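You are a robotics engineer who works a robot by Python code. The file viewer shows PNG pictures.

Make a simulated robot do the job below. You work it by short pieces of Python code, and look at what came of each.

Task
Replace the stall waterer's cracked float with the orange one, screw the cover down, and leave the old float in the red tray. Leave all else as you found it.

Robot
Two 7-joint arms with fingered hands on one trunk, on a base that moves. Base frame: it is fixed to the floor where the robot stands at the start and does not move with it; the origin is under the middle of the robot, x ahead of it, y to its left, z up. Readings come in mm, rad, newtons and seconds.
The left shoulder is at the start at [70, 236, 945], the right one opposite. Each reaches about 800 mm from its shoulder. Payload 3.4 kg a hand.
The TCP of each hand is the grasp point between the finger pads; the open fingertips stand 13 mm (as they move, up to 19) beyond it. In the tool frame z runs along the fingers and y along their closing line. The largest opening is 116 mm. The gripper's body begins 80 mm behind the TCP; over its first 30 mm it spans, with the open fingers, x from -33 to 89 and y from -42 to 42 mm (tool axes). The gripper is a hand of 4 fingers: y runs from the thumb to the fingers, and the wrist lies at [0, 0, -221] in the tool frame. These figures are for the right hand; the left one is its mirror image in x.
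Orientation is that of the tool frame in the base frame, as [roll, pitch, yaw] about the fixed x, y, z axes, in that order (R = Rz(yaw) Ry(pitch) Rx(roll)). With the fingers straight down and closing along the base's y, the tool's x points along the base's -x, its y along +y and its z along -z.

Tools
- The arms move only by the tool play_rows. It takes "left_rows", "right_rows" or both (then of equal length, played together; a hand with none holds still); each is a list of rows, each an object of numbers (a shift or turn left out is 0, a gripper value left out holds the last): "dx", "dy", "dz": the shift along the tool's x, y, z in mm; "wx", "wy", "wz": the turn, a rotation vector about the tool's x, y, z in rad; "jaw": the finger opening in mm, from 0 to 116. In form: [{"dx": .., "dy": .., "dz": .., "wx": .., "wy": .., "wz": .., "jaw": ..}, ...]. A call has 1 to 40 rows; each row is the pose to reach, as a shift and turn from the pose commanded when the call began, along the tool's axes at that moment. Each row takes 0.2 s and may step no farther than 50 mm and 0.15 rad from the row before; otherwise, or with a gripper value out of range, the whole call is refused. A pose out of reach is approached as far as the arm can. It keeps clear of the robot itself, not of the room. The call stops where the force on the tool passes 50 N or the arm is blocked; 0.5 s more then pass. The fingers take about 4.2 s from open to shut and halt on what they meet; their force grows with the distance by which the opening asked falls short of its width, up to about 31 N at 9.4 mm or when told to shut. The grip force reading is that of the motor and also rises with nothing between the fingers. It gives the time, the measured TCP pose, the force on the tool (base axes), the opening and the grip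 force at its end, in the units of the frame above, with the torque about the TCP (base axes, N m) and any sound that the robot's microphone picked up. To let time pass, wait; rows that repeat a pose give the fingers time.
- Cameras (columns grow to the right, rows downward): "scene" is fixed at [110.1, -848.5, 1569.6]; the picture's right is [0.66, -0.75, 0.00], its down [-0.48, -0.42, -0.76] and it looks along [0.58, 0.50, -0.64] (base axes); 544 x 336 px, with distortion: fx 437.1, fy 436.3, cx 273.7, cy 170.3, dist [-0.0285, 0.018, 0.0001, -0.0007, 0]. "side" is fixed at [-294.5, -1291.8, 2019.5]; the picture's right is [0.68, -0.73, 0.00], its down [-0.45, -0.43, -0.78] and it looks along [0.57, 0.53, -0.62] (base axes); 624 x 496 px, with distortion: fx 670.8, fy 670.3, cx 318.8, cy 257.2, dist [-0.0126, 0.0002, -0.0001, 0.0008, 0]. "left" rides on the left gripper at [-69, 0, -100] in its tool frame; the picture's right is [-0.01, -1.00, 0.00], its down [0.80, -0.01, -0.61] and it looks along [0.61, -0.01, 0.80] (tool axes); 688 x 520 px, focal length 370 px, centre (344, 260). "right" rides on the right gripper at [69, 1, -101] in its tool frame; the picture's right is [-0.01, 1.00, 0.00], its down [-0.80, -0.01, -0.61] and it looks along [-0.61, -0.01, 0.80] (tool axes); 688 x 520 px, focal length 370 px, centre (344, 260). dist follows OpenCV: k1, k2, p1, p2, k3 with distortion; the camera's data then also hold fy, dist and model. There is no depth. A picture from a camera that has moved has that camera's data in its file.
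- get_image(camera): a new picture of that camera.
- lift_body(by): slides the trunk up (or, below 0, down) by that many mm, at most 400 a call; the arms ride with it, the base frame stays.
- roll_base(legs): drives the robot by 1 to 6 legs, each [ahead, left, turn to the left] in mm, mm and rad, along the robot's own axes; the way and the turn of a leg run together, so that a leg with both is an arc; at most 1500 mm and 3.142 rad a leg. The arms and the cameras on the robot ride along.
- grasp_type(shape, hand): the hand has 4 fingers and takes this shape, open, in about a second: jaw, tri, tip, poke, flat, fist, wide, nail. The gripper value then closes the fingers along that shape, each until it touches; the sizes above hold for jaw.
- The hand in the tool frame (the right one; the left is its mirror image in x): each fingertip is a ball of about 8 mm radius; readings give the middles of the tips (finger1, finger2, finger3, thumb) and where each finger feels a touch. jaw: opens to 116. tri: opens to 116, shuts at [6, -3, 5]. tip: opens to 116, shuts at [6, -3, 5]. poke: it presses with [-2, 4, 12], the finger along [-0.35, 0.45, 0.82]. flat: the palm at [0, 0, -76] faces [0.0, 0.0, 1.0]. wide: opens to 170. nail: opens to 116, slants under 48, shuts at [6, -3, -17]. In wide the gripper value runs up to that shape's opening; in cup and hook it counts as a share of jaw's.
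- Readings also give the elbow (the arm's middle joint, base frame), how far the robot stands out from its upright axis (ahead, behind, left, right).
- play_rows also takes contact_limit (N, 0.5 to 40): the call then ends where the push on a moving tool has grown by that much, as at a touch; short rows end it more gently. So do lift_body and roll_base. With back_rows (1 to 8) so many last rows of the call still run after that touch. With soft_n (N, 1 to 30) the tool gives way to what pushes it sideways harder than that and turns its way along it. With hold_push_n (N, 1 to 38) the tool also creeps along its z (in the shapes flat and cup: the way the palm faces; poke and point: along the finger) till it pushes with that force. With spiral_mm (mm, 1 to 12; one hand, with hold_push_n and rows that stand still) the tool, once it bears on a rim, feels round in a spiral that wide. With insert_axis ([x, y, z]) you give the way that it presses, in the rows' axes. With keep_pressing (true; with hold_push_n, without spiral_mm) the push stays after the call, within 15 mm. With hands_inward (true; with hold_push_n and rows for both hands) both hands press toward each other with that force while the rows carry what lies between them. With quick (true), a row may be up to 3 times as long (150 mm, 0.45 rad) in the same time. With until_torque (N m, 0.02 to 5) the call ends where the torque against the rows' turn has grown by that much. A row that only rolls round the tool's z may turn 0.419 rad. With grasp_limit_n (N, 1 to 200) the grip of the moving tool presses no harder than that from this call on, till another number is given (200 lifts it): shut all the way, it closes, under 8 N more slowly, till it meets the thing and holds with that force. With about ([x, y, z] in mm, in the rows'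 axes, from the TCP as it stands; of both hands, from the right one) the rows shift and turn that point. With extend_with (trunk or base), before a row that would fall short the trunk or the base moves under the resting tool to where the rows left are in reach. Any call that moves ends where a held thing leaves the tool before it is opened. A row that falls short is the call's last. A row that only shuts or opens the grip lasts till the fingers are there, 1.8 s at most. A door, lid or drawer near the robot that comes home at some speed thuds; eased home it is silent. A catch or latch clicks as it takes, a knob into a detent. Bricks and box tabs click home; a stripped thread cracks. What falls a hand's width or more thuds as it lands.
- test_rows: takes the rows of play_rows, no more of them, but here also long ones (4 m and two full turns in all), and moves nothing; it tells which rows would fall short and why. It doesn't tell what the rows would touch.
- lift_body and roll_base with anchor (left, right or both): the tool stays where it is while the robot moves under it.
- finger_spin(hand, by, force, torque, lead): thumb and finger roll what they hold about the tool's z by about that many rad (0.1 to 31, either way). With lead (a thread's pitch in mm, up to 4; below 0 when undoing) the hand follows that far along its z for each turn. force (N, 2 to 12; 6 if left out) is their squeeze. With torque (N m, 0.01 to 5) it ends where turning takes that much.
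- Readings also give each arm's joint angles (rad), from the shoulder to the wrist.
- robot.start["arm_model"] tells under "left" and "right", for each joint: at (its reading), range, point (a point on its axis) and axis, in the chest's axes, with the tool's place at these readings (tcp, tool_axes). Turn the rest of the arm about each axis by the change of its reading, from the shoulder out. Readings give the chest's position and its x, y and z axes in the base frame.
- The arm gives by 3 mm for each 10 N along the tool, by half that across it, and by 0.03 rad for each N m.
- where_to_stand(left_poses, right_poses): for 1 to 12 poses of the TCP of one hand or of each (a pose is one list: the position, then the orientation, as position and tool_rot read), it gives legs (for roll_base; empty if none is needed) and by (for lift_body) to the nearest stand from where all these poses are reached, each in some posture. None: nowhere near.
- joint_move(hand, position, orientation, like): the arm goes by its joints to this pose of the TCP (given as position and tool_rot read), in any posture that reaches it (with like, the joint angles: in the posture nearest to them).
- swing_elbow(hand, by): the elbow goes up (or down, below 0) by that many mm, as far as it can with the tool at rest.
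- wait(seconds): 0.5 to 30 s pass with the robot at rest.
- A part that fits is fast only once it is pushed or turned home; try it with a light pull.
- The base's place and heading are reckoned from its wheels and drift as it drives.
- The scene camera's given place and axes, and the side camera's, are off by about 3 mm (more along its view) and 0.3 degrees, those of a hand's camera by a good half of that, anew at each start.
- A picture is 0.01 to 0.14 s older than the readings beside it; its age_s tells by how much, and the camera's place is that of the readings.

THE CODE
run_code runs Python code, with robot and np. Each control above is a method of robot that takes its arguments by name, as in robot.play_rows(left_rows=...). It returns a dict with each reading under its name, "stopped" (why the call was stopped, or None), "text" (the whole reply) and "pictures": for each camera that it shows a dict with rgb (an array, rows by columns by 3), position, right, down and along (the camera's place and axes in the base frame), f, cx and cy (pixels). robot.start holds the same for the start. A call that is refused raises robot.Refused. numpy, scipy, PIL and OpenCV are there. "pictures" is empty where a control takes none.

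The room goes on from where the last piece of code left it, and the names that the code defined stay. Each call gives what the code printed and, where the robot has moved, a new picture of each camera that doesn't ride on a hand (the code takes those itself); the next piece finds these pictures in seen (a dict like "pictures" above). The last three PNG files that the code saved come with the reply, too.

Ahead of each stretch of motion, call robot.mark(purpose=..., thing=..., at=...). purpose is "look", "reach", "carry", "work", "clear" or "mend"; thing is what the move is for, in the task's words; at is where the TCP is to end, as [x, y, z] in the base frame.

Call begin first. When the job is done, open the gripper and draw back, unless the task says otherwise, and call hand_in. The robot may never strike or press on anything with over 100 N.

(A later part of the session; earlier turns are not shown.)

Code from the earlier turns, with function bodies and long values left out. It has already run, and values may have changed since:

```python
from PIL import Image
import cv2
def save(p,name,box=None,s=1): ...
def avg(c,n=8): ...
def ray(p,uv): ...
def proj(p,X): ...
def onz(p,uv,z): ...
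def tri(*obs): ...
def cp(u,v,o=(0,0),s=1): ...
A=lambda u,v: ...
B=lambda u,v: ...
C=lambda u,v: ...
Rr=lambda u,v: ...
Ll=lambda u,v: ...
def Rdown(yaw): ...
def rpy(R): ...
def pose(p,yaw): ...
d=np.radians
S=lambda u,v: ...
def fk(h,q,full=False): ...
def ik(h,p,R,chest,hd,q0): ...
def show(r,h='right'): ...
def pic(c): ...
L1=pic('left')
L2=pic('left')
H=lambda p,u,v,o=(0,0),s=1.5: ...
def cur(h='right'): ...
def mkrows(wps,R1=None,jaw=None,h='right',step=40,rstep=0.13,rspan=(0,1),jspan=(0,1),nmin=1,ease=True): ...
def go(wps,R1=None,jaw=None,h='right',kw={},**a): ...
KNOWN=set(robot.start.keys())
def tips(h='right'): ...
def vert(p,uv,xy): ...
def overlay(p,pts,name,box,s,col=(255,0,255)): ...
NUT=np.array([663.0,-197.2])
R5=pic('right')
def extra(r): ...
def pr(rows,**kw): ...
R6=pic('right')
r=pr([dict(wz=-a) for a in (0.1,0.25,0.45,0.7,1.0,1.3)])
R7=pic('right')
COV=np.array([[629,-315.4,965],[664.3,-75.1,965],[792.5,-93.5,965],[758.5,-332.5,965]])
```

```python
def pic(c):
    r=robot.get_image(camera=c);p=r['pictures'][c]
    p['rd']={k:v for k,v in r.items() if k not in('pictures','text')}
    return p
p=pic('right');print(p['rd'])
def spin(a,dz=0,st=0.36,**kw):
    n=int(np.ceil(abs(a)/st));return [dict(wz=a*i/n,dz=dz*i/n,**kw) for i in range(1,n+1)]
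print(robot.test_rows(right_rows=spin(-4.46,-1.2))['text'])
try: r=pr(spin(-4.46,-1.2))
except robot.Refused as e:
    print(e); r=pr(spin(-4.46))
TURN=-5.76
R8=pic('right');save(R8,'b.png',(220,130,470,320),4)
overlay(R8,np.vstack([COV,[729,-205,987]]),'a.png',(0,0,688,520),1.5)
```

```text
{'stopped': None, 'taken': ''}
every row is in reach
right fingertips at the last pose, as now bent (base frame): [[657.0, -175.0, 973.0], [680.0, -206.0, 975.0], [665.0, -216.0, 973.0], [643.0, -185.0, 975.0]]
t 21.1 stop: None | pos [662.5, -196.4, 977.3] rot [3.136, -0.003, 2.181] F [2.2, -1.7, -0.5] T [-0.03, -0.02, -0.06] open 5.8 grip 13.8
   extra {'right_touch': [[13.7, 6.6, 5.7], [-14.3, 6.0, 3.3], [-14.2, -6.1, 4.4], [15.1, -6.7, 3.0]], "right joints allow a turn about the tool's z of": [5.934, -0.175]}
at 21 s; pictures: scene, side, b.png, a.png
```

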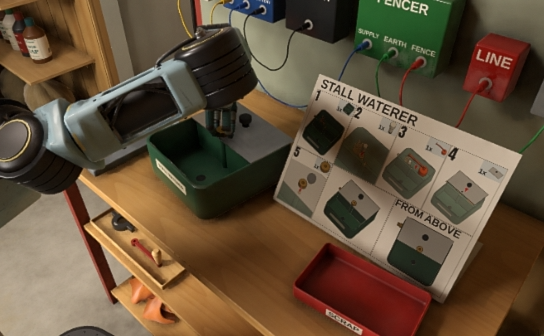

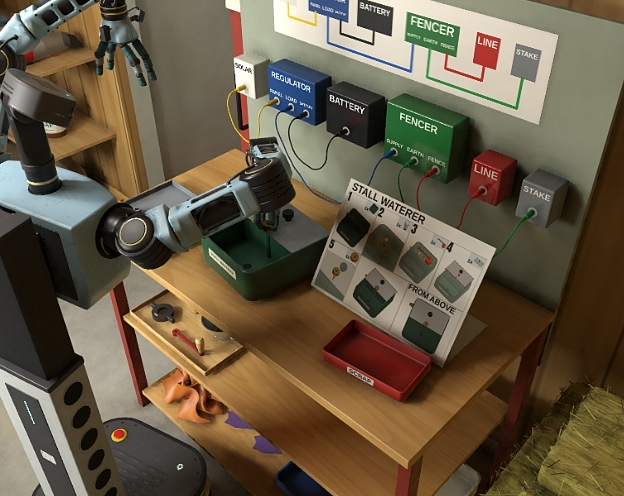

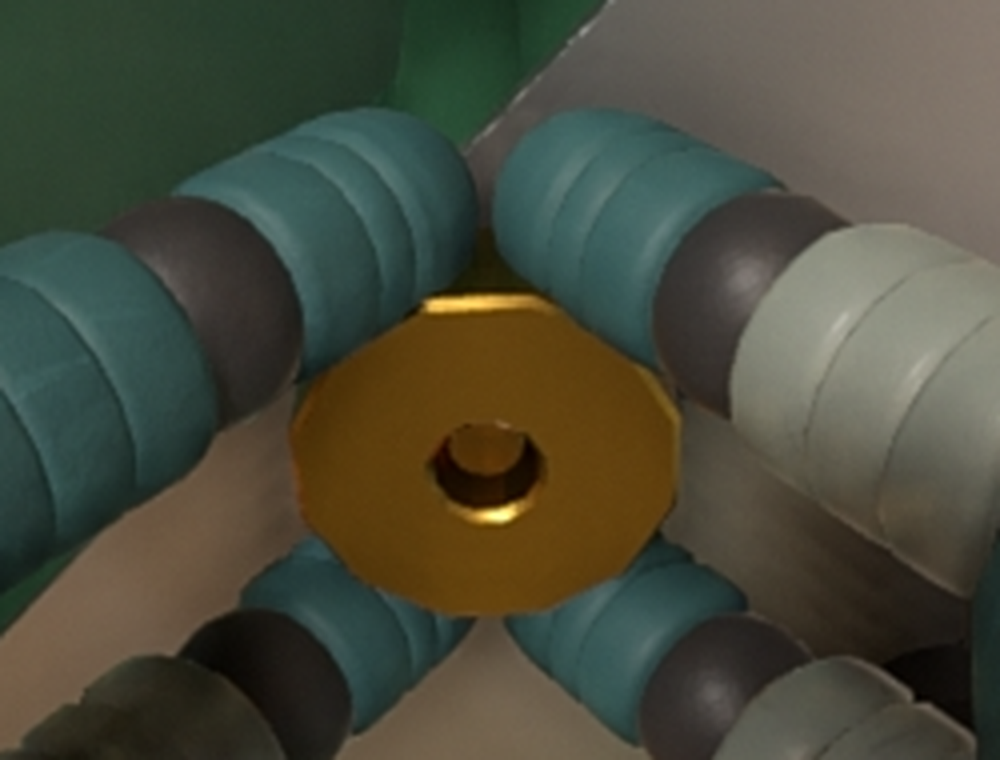

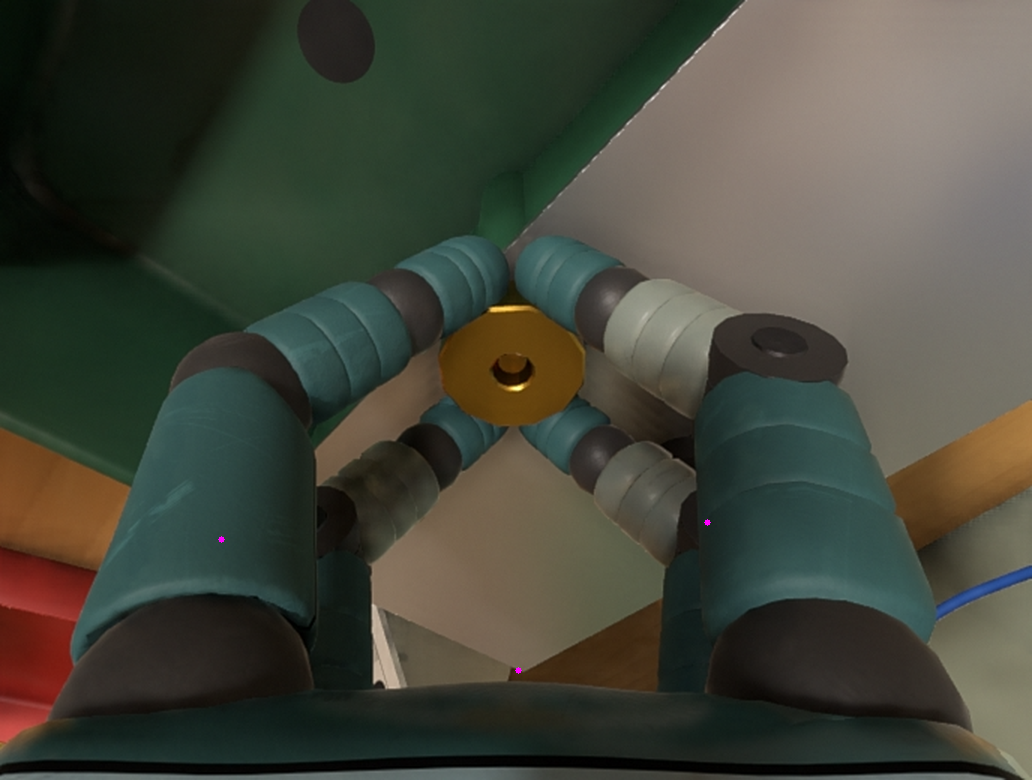

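```python
def stroke_off(down,up=2.2):
    global TURN
    rows=[dict(jaw=26)]+spin(5.76,down,0.41)+[dict(wz=5.76,dz=down,jaw=0)]
    r=pr(rows)
    if r['stopped']: return r
    r=pr(spin(-5.76,-up,0.385));TURN-=5.76
    return r
r=stroke_off(0.2)
R9=pic('right');save(R9,'b.png',(220,130,470,320),4)
```

```text
t 27.5 stop: None | pos [661.5, -194.9, 977.4] rot [3.136, 0.003, 2.701] F [-1.1, 1.8, -0.6] T [0.0, -0.03, -0.02] open 6.6 grip 12.4
   extra {'right_touch': [[14.8, 2.8, 4.0], [-14.7, 7.8, 4.4], [-14.0, -10.1, 2.9], [15.0, -4.3, 3.2]], "right joints allow a turn about the tool's z of": [0.175, -5.934]}
t 31.1 stop: None | pos [662.8, -194.6, 978.3] rot [3.131, 0.001, 2.189] F [1.5, 2.7, -1.5] T [0.03, -0.01, -0.02] open 5.2 grip 13.5
   extra {'right_touch': [[15.6, 2.6, 4.4], [-14.0, 7.3, 3.4], [-14.3, -9.2, 3.7], None], "right joints allow a turn about the tool's z of": [5.934, -0.175]}
at 31 s; pictures: scene, side, b.png
```

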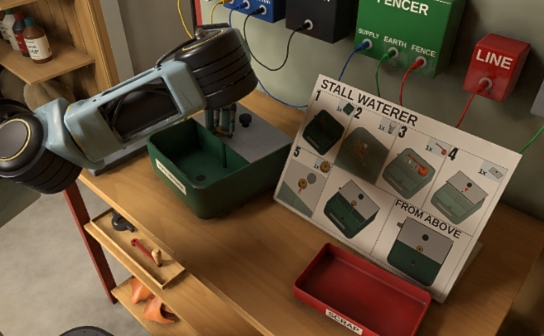

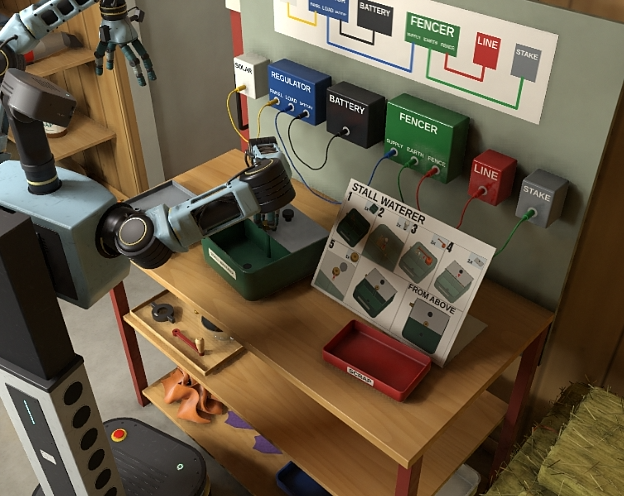

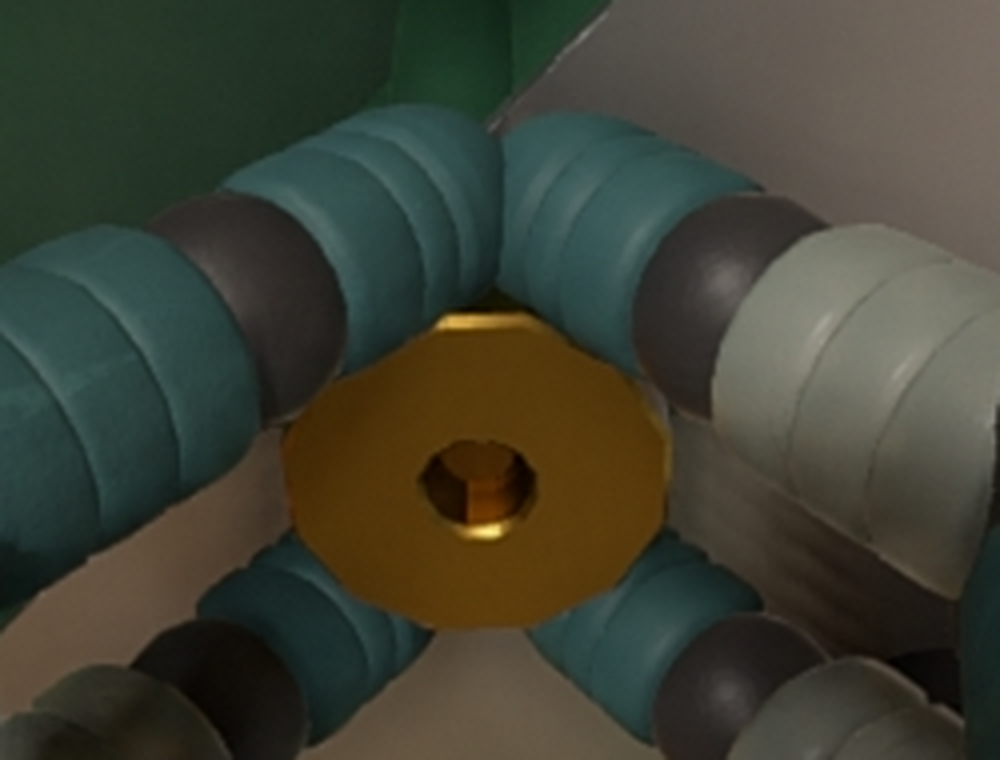

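```python
r=pr([dict(dz=-1),dict(dz=-2),dict(dz=-3)],contact_limit=3)
R10=pic('right');save(R10,'b.png',(220,130,470,320),4)
print(r['right_joint angles'])
```

```text
t 32.2 stop: stopped in row 3 (right hand): the force on the tool changed by as much as was asked; the commanded pose now lies on the row's line, as far along as the tool got | pos [662.9, -194.5, 978.1] rot [3.132, 0.003, 2.186] F [-0.9, 1.9, 0.1] T [-0.03, -0.02, -0.03] open 5.2 grip 14.0
   extra {'right_touch': [[16.4, 3.3, 4.0], [-14.1, 6.6, 3.2], [-14.8, -10.1, 2.3], None], "right joints allow a turn about the tool's z of": [5.934, -0.175]}
[-1.009, 2.309, 0.855, 1.719, -1.237, 1.248, -2.793]
at 32 s; pictures: scene, side, b.png
```

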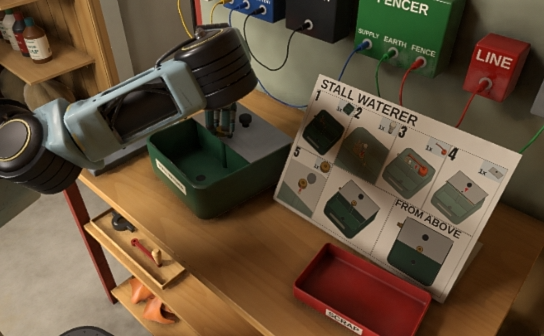

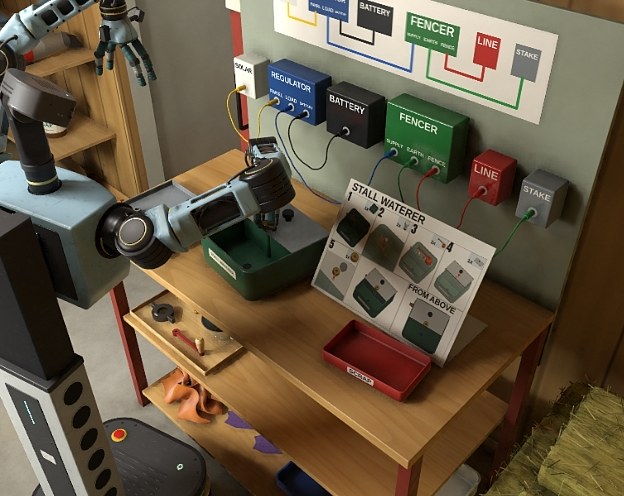

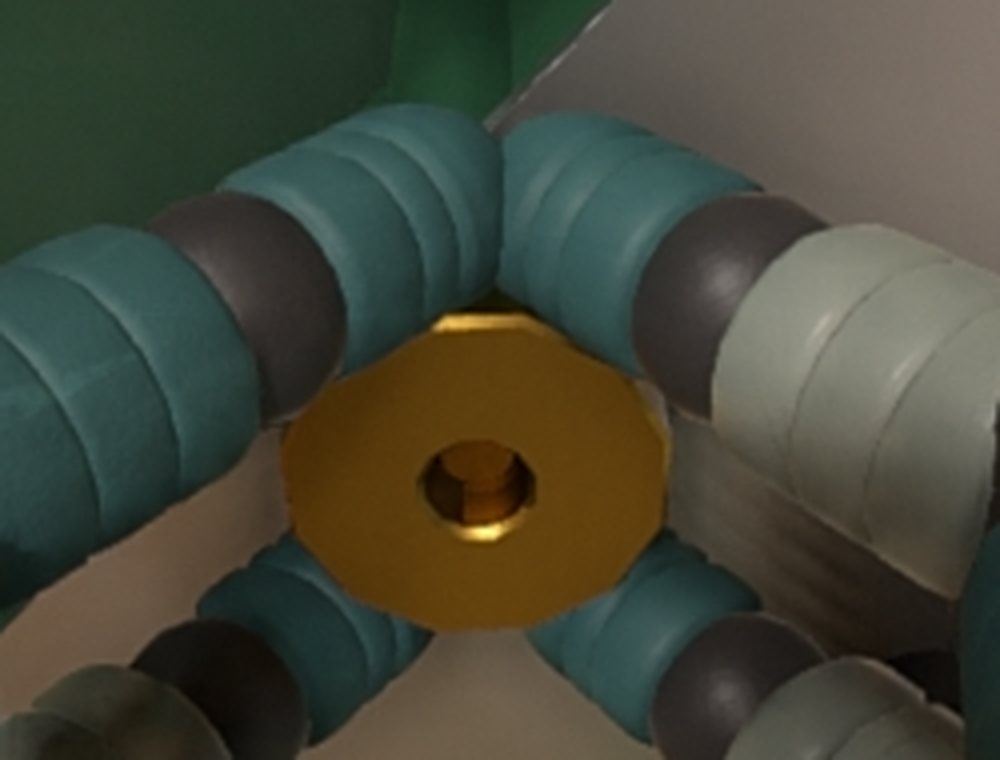

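```python
def nutpx(p):
    im=np.array(Image.fromarray(p['rgb'].astype(np.uint8)).crop((280,170,400,310)).resize((480,560),Image.BICUBIC))
    hsv=cv2.cvtColor(im,cv2.COLOR_RGB2HSV)
    m=((hsv[...,0]>8)&(hsv[...,0]<28)&(hsv[...,1]>150)&(hsv[...,2]>45)).astype(np.uint8)
    m=cv2.morphologyEx(m,cv2.MORPH_OPEN,np.ones((5,5)))
    n,l,st,_=cv2.connectedComponentsWithStats(m);k=1+np.argmax(st[1:,4]);m=l==k
    cols=np.where(m.sum(0)>25)[0];rows=np.where(m.sum(1)>25)[0]
    return 280+(cols[0]+cols[-1])/8,170+rows[-1]/4,(cols[-1]-cols[0])/4
for p in (R5,R6,R7,R8,R9): print(nutpx(p))
U0,V0,_=nutpx(R6)
def nutoff(p):
    u,v,w=nutpx(p);return -(v-V0)/2.1,(u-U0)/3.0
def regrip(a,dz=0):
    r=pr([dict(jaw=26)]+spin(a,dz,0.41))
    if r['stopped']: return r
    p=pic('right');dx,dy=nutoff(p);print('offset',dx,dy,nutpx(p));save(p,'a.png',(220,130,470,320),4)
    assert abs(dx)<4.5 and abs(dy)<4.5
    return pr([dict(dx=dx,dy=dy,jaw=22),dict(dx=dx,dy=dy,jaw=0)])
r=regrip(5.76,-0.3)
r=pr(spin(-5.76,-2.6,0.385));TURN-=5.76
R11=pic('right');save(R11,'b.png',(220,130,470,320),4);print(r['right_joint angles'])
```

```text
(np.float64(347.75), np.float64(282.5), np.float64(97.0))
(np.float64(340.375), np.float64(283.0), np.float64(96.25))
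(np.float64(340.625), np.float64(283.5), np.float64(95.75))
(np.float64(340.875), np.float64(283.75), np.float64(96.75))
(np.float64(338.75), np.float64(287.25), np.float64(97.0))
t 36.6 stop: None | pos [662.0, -194.9, 980.2] rot [3.138, 0.001, 2.701] F [0.0, 0.3, -0.6] T [-0.03, 0.0, 0.01] open 26.2 grip 0.1
   extra {"right joints allow a turn about the tool's z of": [0.175, -5.934]}
offset -0.11904761904761904 0.125 (np.float64(340.75), np.float64(283.25), np.float64(97.0))
t 38.8 stop: None | pos [662.7, -196.2, 978.4] rot [3.14, 0.001, 2.705] F [-2.8, 0.1, 1.1] T [0.02, 0.0, 0.0] open 6.5 grip 14.0
   extra {'right_touch': [[14.1, 6.0, 3.9], [-14.3, 7.6, 2.4], [-13.9, -6.4, 3.3], [15.4, -4.7, 2.1]], "right joints allow a turn about the tool's z of": [0.175, -5.934]}
t 42.4 stop: None | pos [661.9, -195.6, 979.3] rot [3.138, 0.002, 2.182] F [-1.1, 1.1, -4.0] T [-0.04, -0.03, -0.03] open 5.5 grip 14.0
   extra {'right_touch': [[13.3, 6.4, 3.0], [-13.9, 7.0, 2.7], [-13.9, -6.3, 5.4], [14.8, -4.2, 2.6]], "right joints allow a turn about the tool's z of": [5.934, -0.175]}
[-0.998, 2.309, 0.848, 1.721, -1.232, 1.253, -2.789]
at 42 s; pictures: scene, side, a.png, b.png
```

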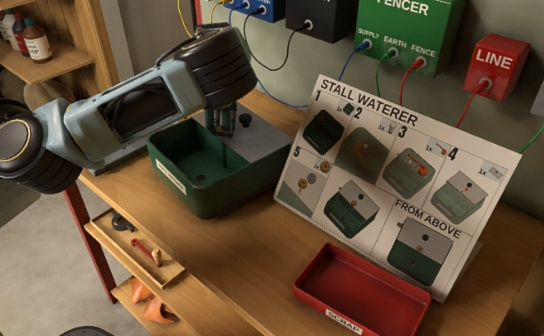

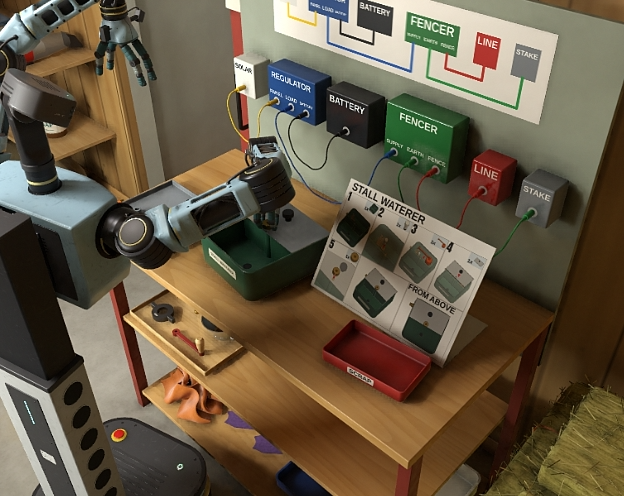

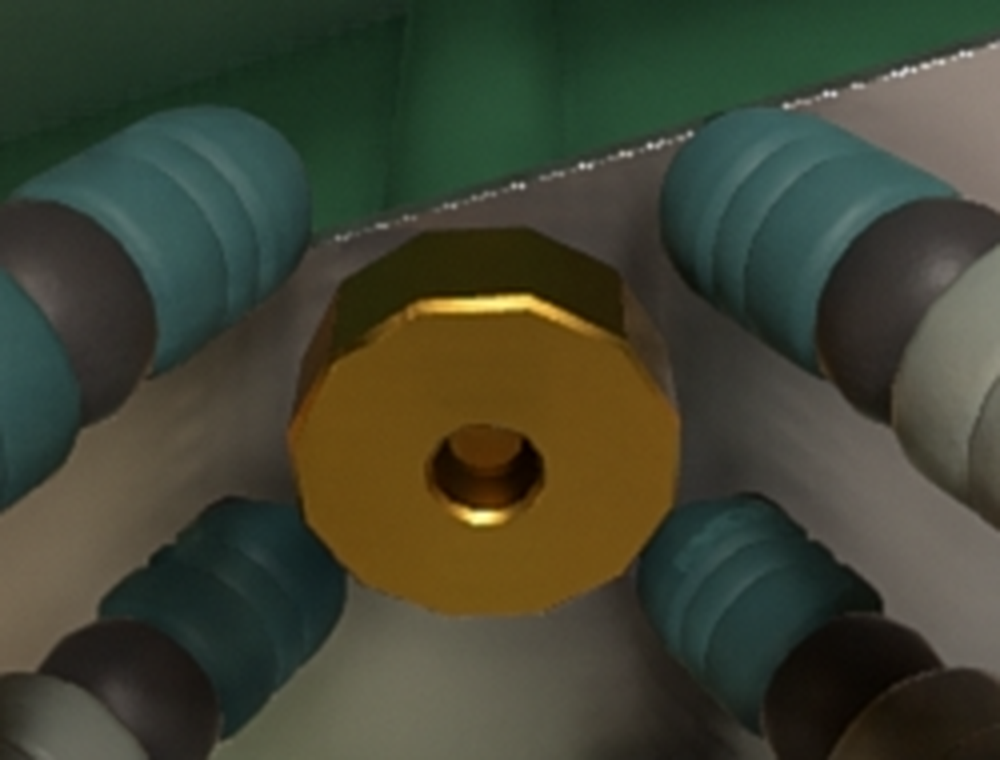

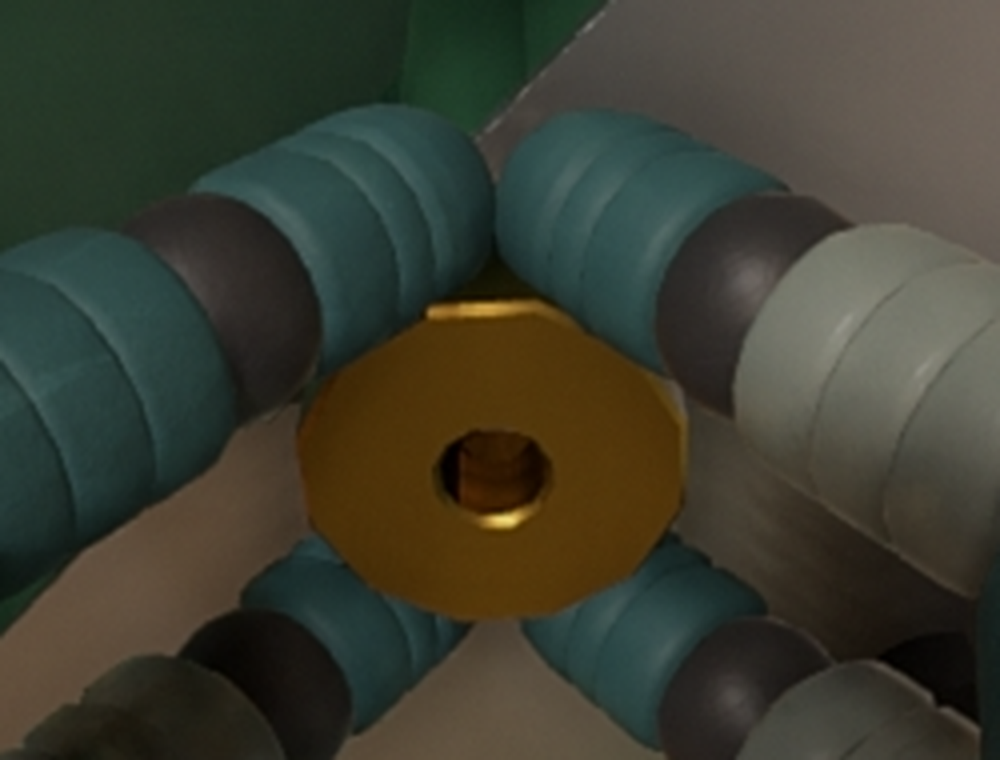

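```python
def extra(r):
    e={k:v for k,v in r.items() if k not in KNOWN and not k.startswith('stopped') and 'joints allow' not in k}
    if e: print('   extra',e)
for i in range(3):
    r=regrip(5.76,1.5)
    if r['stopped']: break
    r=pr(spin(-5.76,-2.6,0.385));TURN-=5.76
    print(TURN/6.283,r['right_joint angles'])
    if r['stopped'] or r['right_wrist_force'][2]>-2.5: break
R11=pic('right');save(R11,'b.png',(220,130,470,320),4)
```

```text
t 47.2 stop: None | pos [662.0, -195.5, 979.4] rot [3.137, 0.004, 2.703] F [-0.4, 0.0, -0.1] T [0.01, 0.0, 0.02] open 26.2 grip 0.1
offset -0.5952380952380952 0.5833333333333334 (np.float64(342.125), np.float64(284.25), np.float64(96.75))
t 50.1 stop: None | pos [663.4, -194.7, 980.2] rot [3.135, 0.005, 2.701] F [0.7, -0.4, 0.1] T [-0.01, -0.05, -0.05] open 7.0 grip 14.2
   extra {'right_touch': [[13.5, 6.9, 3.7], [-13.8, 3.7, 4.0], [-14.0, -6.3, 4.9], [15.0, -8.1, 3.0]]}
t 53.7 stop: None | pos [663.6, -195.4, 981.4] rot [3.14, 0.0, 2.183] F [2.8, -0.3, -2.3] T [-0.01, -0.03, -0.05] open 5.5 grip 14.0
   extra {'right_touch': [[13.7, 6.6, 4.6], [-14.5, 4.9, 3.8], [-14.3, -6.5, 4.7], [15.0, -7.5, 3.5]]}
-3.66703803915327 [-1.009, 2.307, 0.867, 1.716, -1.234, 1.269, -2.793]
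at 54 s; pictures: scene, side, a.png, b.png
```

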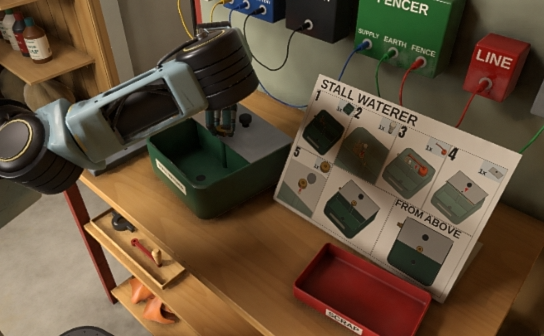

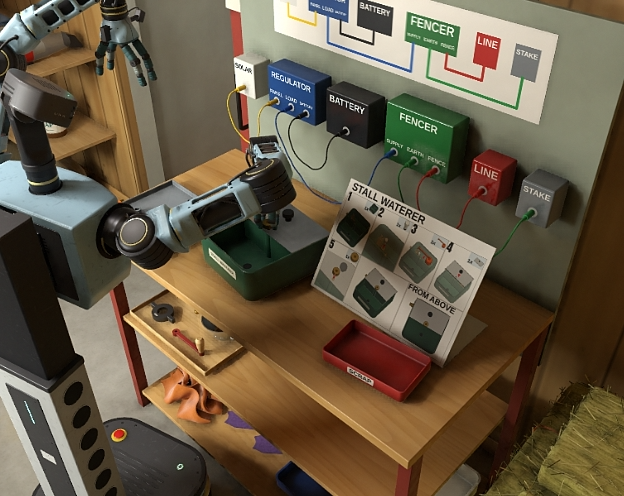

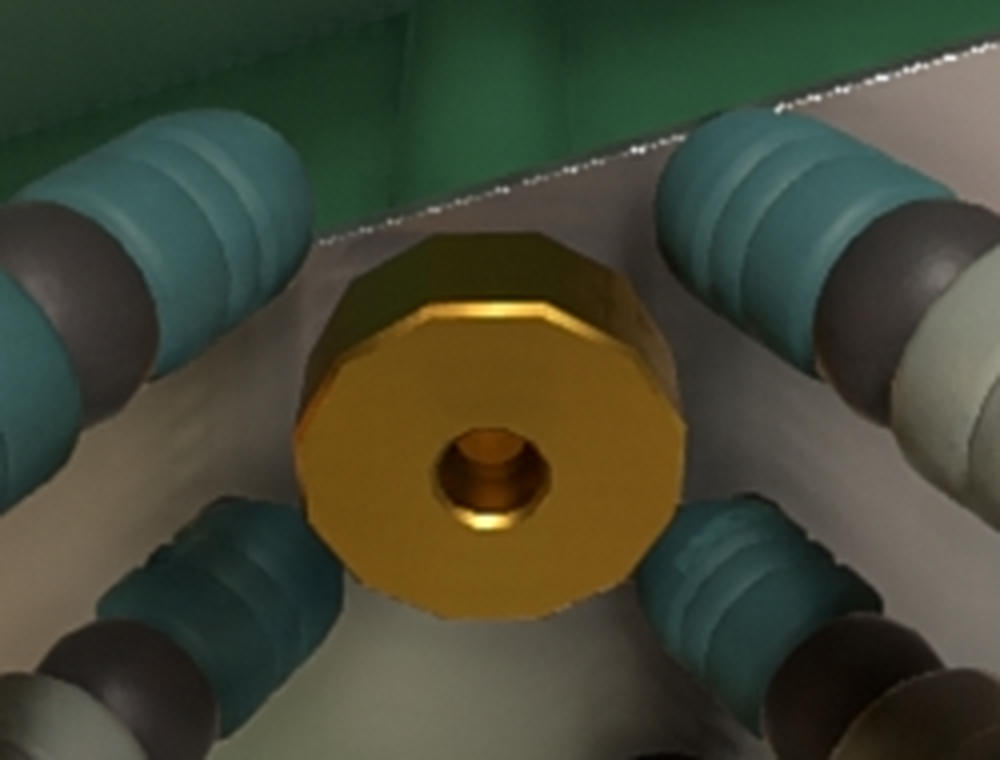

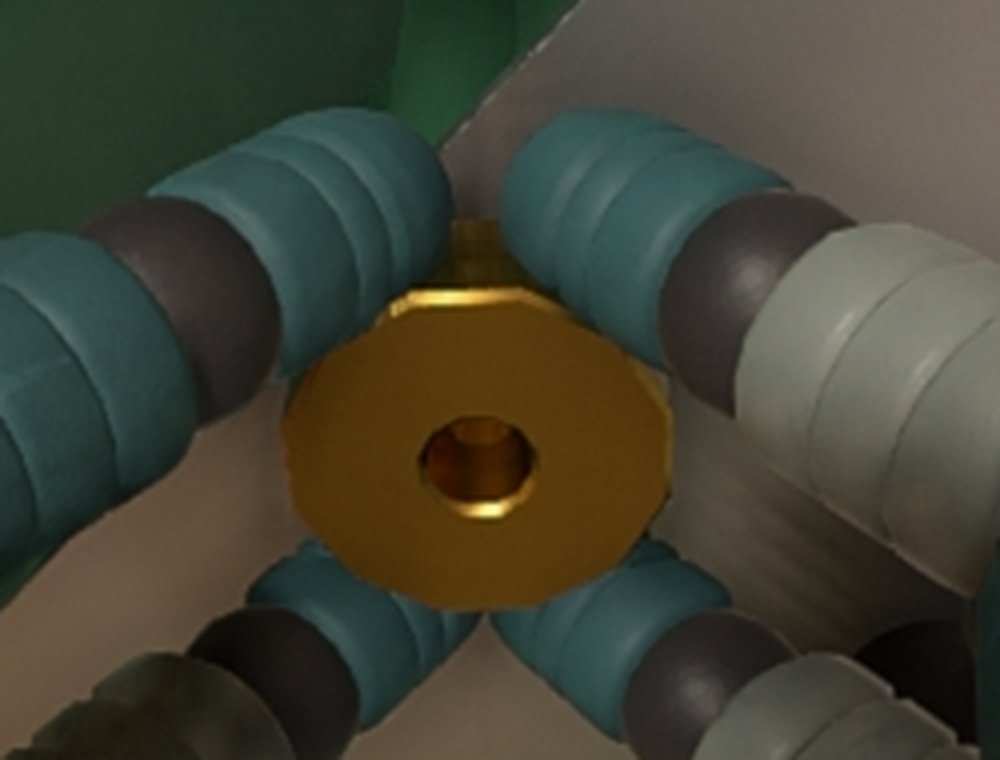

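```python
for i in range(3):
    r=regrip(5.76,1.7 if i==0 else 2.1)
    if r['stopped']: break
    r=pr(spin(-5.76,-3.0,0.385));TURN-=5.76
    print(TURN/6.283,r['right_joint angles'])
    if r['stopped'] or r['right_wrist_force'][2]>-1.8: break
R11=pic('right');save(R11,'b.png',(220,130,470,320),4)
```

```text
t 58.5 stop: None | pos [663.2, -195.5, 982.4] rot [3.139, 0.001, 2.703] F [0.2, -1.0, -0.8] T [-0.02, -0.01, 0.03] open 26.1 grip 0.0
offset 0.5952380952380952 0.25 (np.float64(341.125), np.float64(281.75), np.float64(96.25))
t 60.6 stop: None | pos [660.7, -195.7, 980.9] rot [3.137, 0.001, 2.707] F [0.0, 0.7, 0.0] T [0.01, -0.01, 0.0] open 6.0 grip 9.4
   extra {'right_touch': [[13.3, 3.7, 3.9], [-13.7, 8.4, 2.3], [-14.1, -10.8, 3.9], [15.2, -5.2, 3.3]]}
t 64.2 stop: None | pos [662.1, -194.9, 983.4] rot [3.137, 0.0, 2.178] F [1.1, -0.3, -0.3] T [-0.01, -0.06, -0.01] open 6.9 grip 10.4
   extra {'right_touch': [[15.3, 2.4, 4.4], [-13.6, 6.9, 3.3], [-14.4, -8.8, 3.6], [14.7, -4.9, 2.7]]}
-4.583797548941588 [-0.993, 2.311, 0.855, 1.719, -1.225, 1.264, -2.789]
at 64 s; pictures: scene, side, a.png, b.png
```

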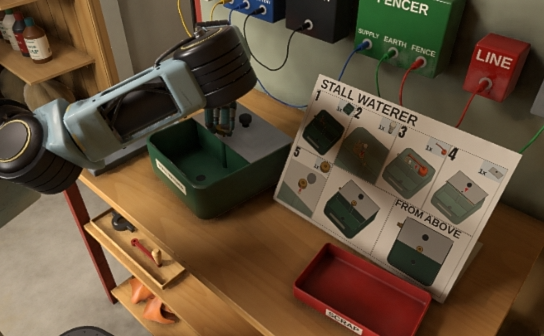

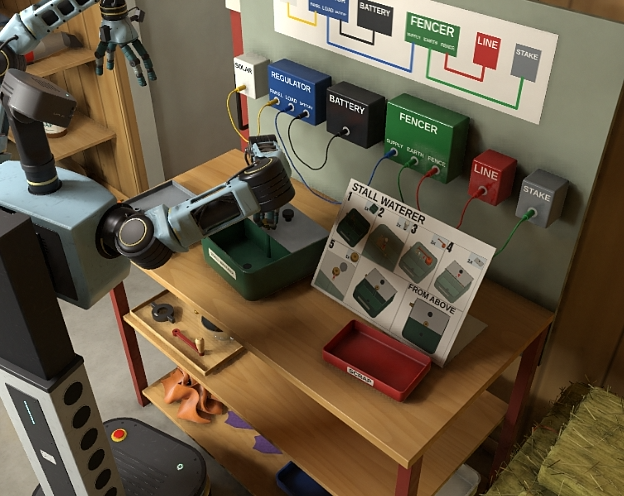

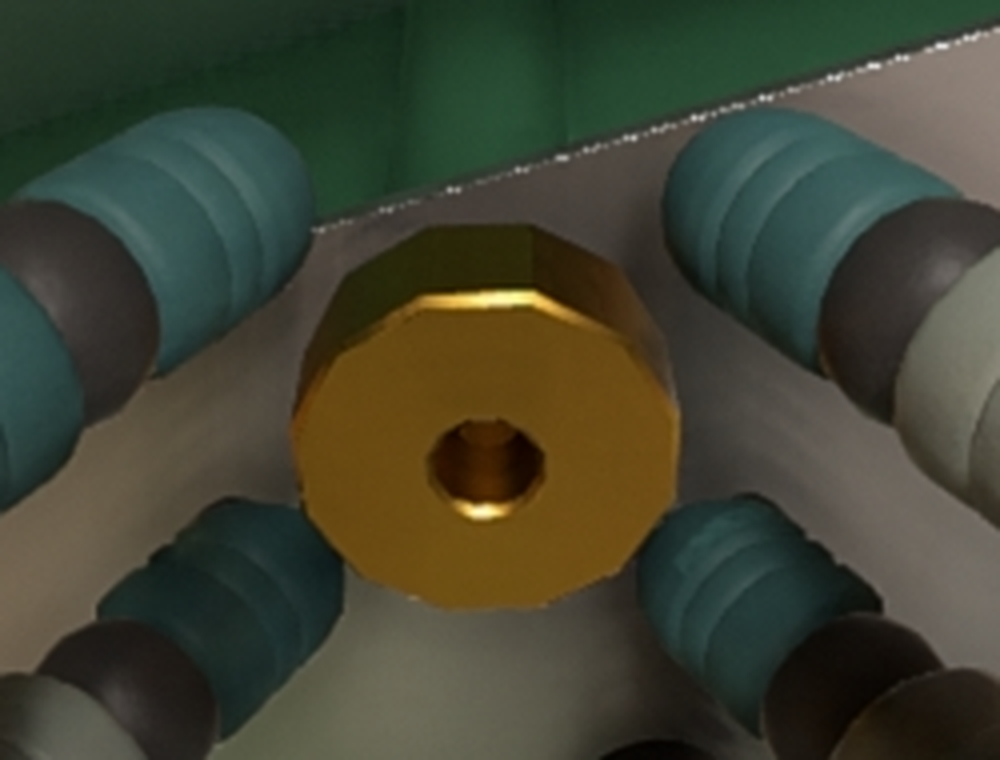

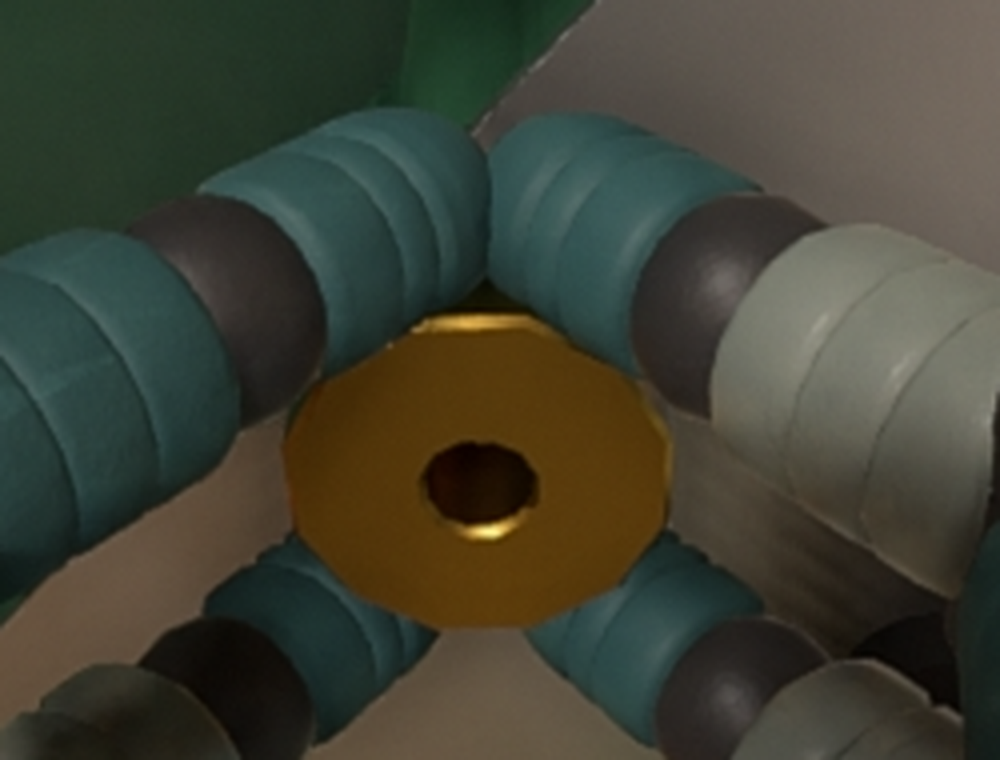

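```python
robot.mark(purpose='carry',thing="the cover's thumb nut",at=[455,-190,878])
r=pr([dict(dz=-z) for z in (3,7,12,17)],contact_limit=4)
R12=pic('right');save(R12,'b.png',(220,130,470,320),4)
rows=mkrows([(600,-195,1015),(500,-192,1010),(458,-190,975),(452,-190,895)],Rdown(d(175)),step=35,rspan=(0,0.85),rstep=0.145)
print(len(rows),robot.test_rows(right_rows=rows)['text'])
for uv in [(912,187),(722,85),(1030,85)]: print(onz(*H(L2,*uv),963))
```

```text
t 65.6 stop: None | pos [661.5, -194.6, 1003.1] rot [3.138, 0.0, 2.181] F [-0.4, 0.3, -0.2] T [-0.03, 0.02, 0.0] open 6.1 grip 14.0
   extra {'right_touch': [[15.0, 3.2, 4.1], [-14.2, 7.0, 2.6], [-14.5, -9.6, 4.0], [14.5, -4.1, 2.4]]}
23 right hand would fall short: row 16, 17, 18, 19, 20 (row 16: joint 4 at its end (1 is at the shoulder); short by 7.0 mm and 0.07 rad; another posture of the arm reaches the last pose; with extend_with the robot looks for a place from which the rows are in reach)
right fingertips at the last pose, as now bent (base frame): [[471.0, -198.0, 889.0], [433.0, -199.0, 890.0], [435.0, -177.0, 889.0], [473.0, -185.0, 890.0]]
[ 503.18 -269.98  963.  ]
[529.64 -67.04 963.  ]
[ 597.35 -305.65  963.  ]
at 66 s; pictures: scene, side, b.png
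```

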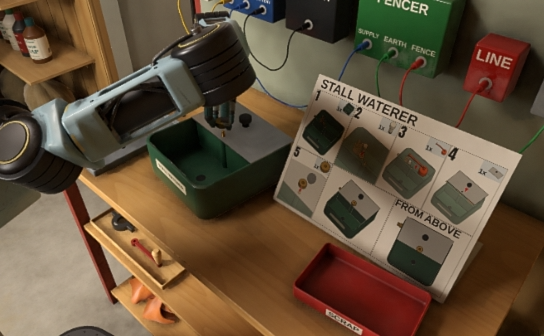

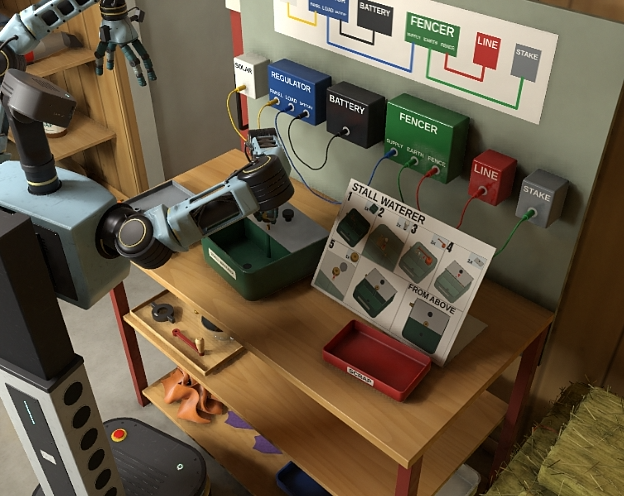

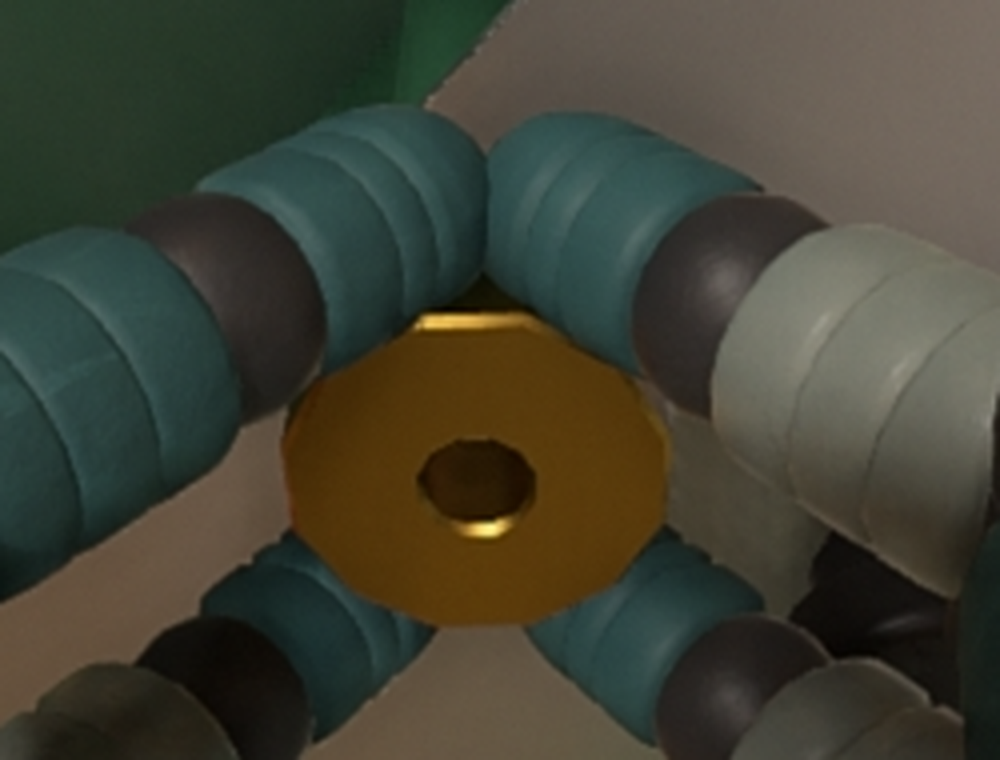

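```python
for wps in ([(650,-130,1015),(610,20,1005),(595,75,950),(595,78,900)],[(600,-140,1015),(490,-50,1005),(465,-35,950),(465,-35,900)],[(650,-260,1015),(615,-400,1005),(605,-440,950),(605,-440,900)]):
    rows=mkrows(wps,Rdown(d(175)),step=35,rspan=(0,0.85),rstep=0.145)
    print(len(rows),robot.test_rows(right_rows=rows)['text'])
rows=mkrows([(650,-130,1015),(550,60,1005),(485,150,990),(485,150,935)],Rdown(d(135)),step=35,rspan=(0,0.85),rstep=0.145)
print(len(rows),robot.test_rows(right_rows=rows)['text'])
save(seen['scene'],'a.png',(60,80,240,200),6)
for uv in [(700,0),(596,250)]: print(onz(*H(L1,*uv),877))
```

```text
23 right hand would fall short: row 9, 10, 11, 12, 13, 14, 15, 16, 17, 18, 19, 20, 21, 22, 23 (row 9: joint 1, 2 at its end (1 is at the shoulder); short by 11.0 mm and 0.07 rad; another posture of the arm reaches the last pose; with extend_with the robot looks for a place from which the rows are in reach)
right fingertips at the last pose, as now bent (base frame): [[614.0, 70.0, 894.0], [576.0, 69.0, 895.0], [578.0, 91.0, 894.0], [616.0, 83.0, 895.0]]
23 right hand would fall short: row 16, 17, 18, 19, 20, 21, 22, 23 (row 16: joint 1, 2 at its end (1 is at the shoulder); short by 17.0 mm and 0.14 rad; another posture of the arm reaches the last pose; with extend_with the robot looks for a place from which the rows are in reach)
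right fingertips at the last pose, as now bent (base frame): [[484.0, -43.0, 894.0], [446.0, -44.0, 895.0], [448.0, -22.0, 894.0], [486.0, -30.0, 895.0]]
23 every row is in reach
right fingertips at the last pose, as now bent (base frame): [[624.0, -448.0, 895.0], [586.0, -449.0, 895.0], [588.0, -427.0, 894.0], [626.0, -435.0, 896.0]]
31 right hand would fall short: row 11, 12, 13, 14, 15, 16, 17, 18, 19, 20, 21, 22, 23, 24, 25, 26, 27, 28, 29, 30, 31 (row 11: joint 1, 2 at its end (1 is at the shoulder); short by 18.0 mm and 0.14 rad; another posture of the arm reaches the last pose; with extend_with the robot looks for a place from which the rows are in reach)
right fingertips at the last pose, as now bent (base frame): [[495.0, 132.0, 929.0], [465.0, 156.0, 930.0], [480.0, 171.0, 929.0], [504.0, 140.0, 930.0]]
[569.17  20.21 877.  ]
[429.92  23.48 877.  ]
at 66 s; pictures: scene, side, a.png
```

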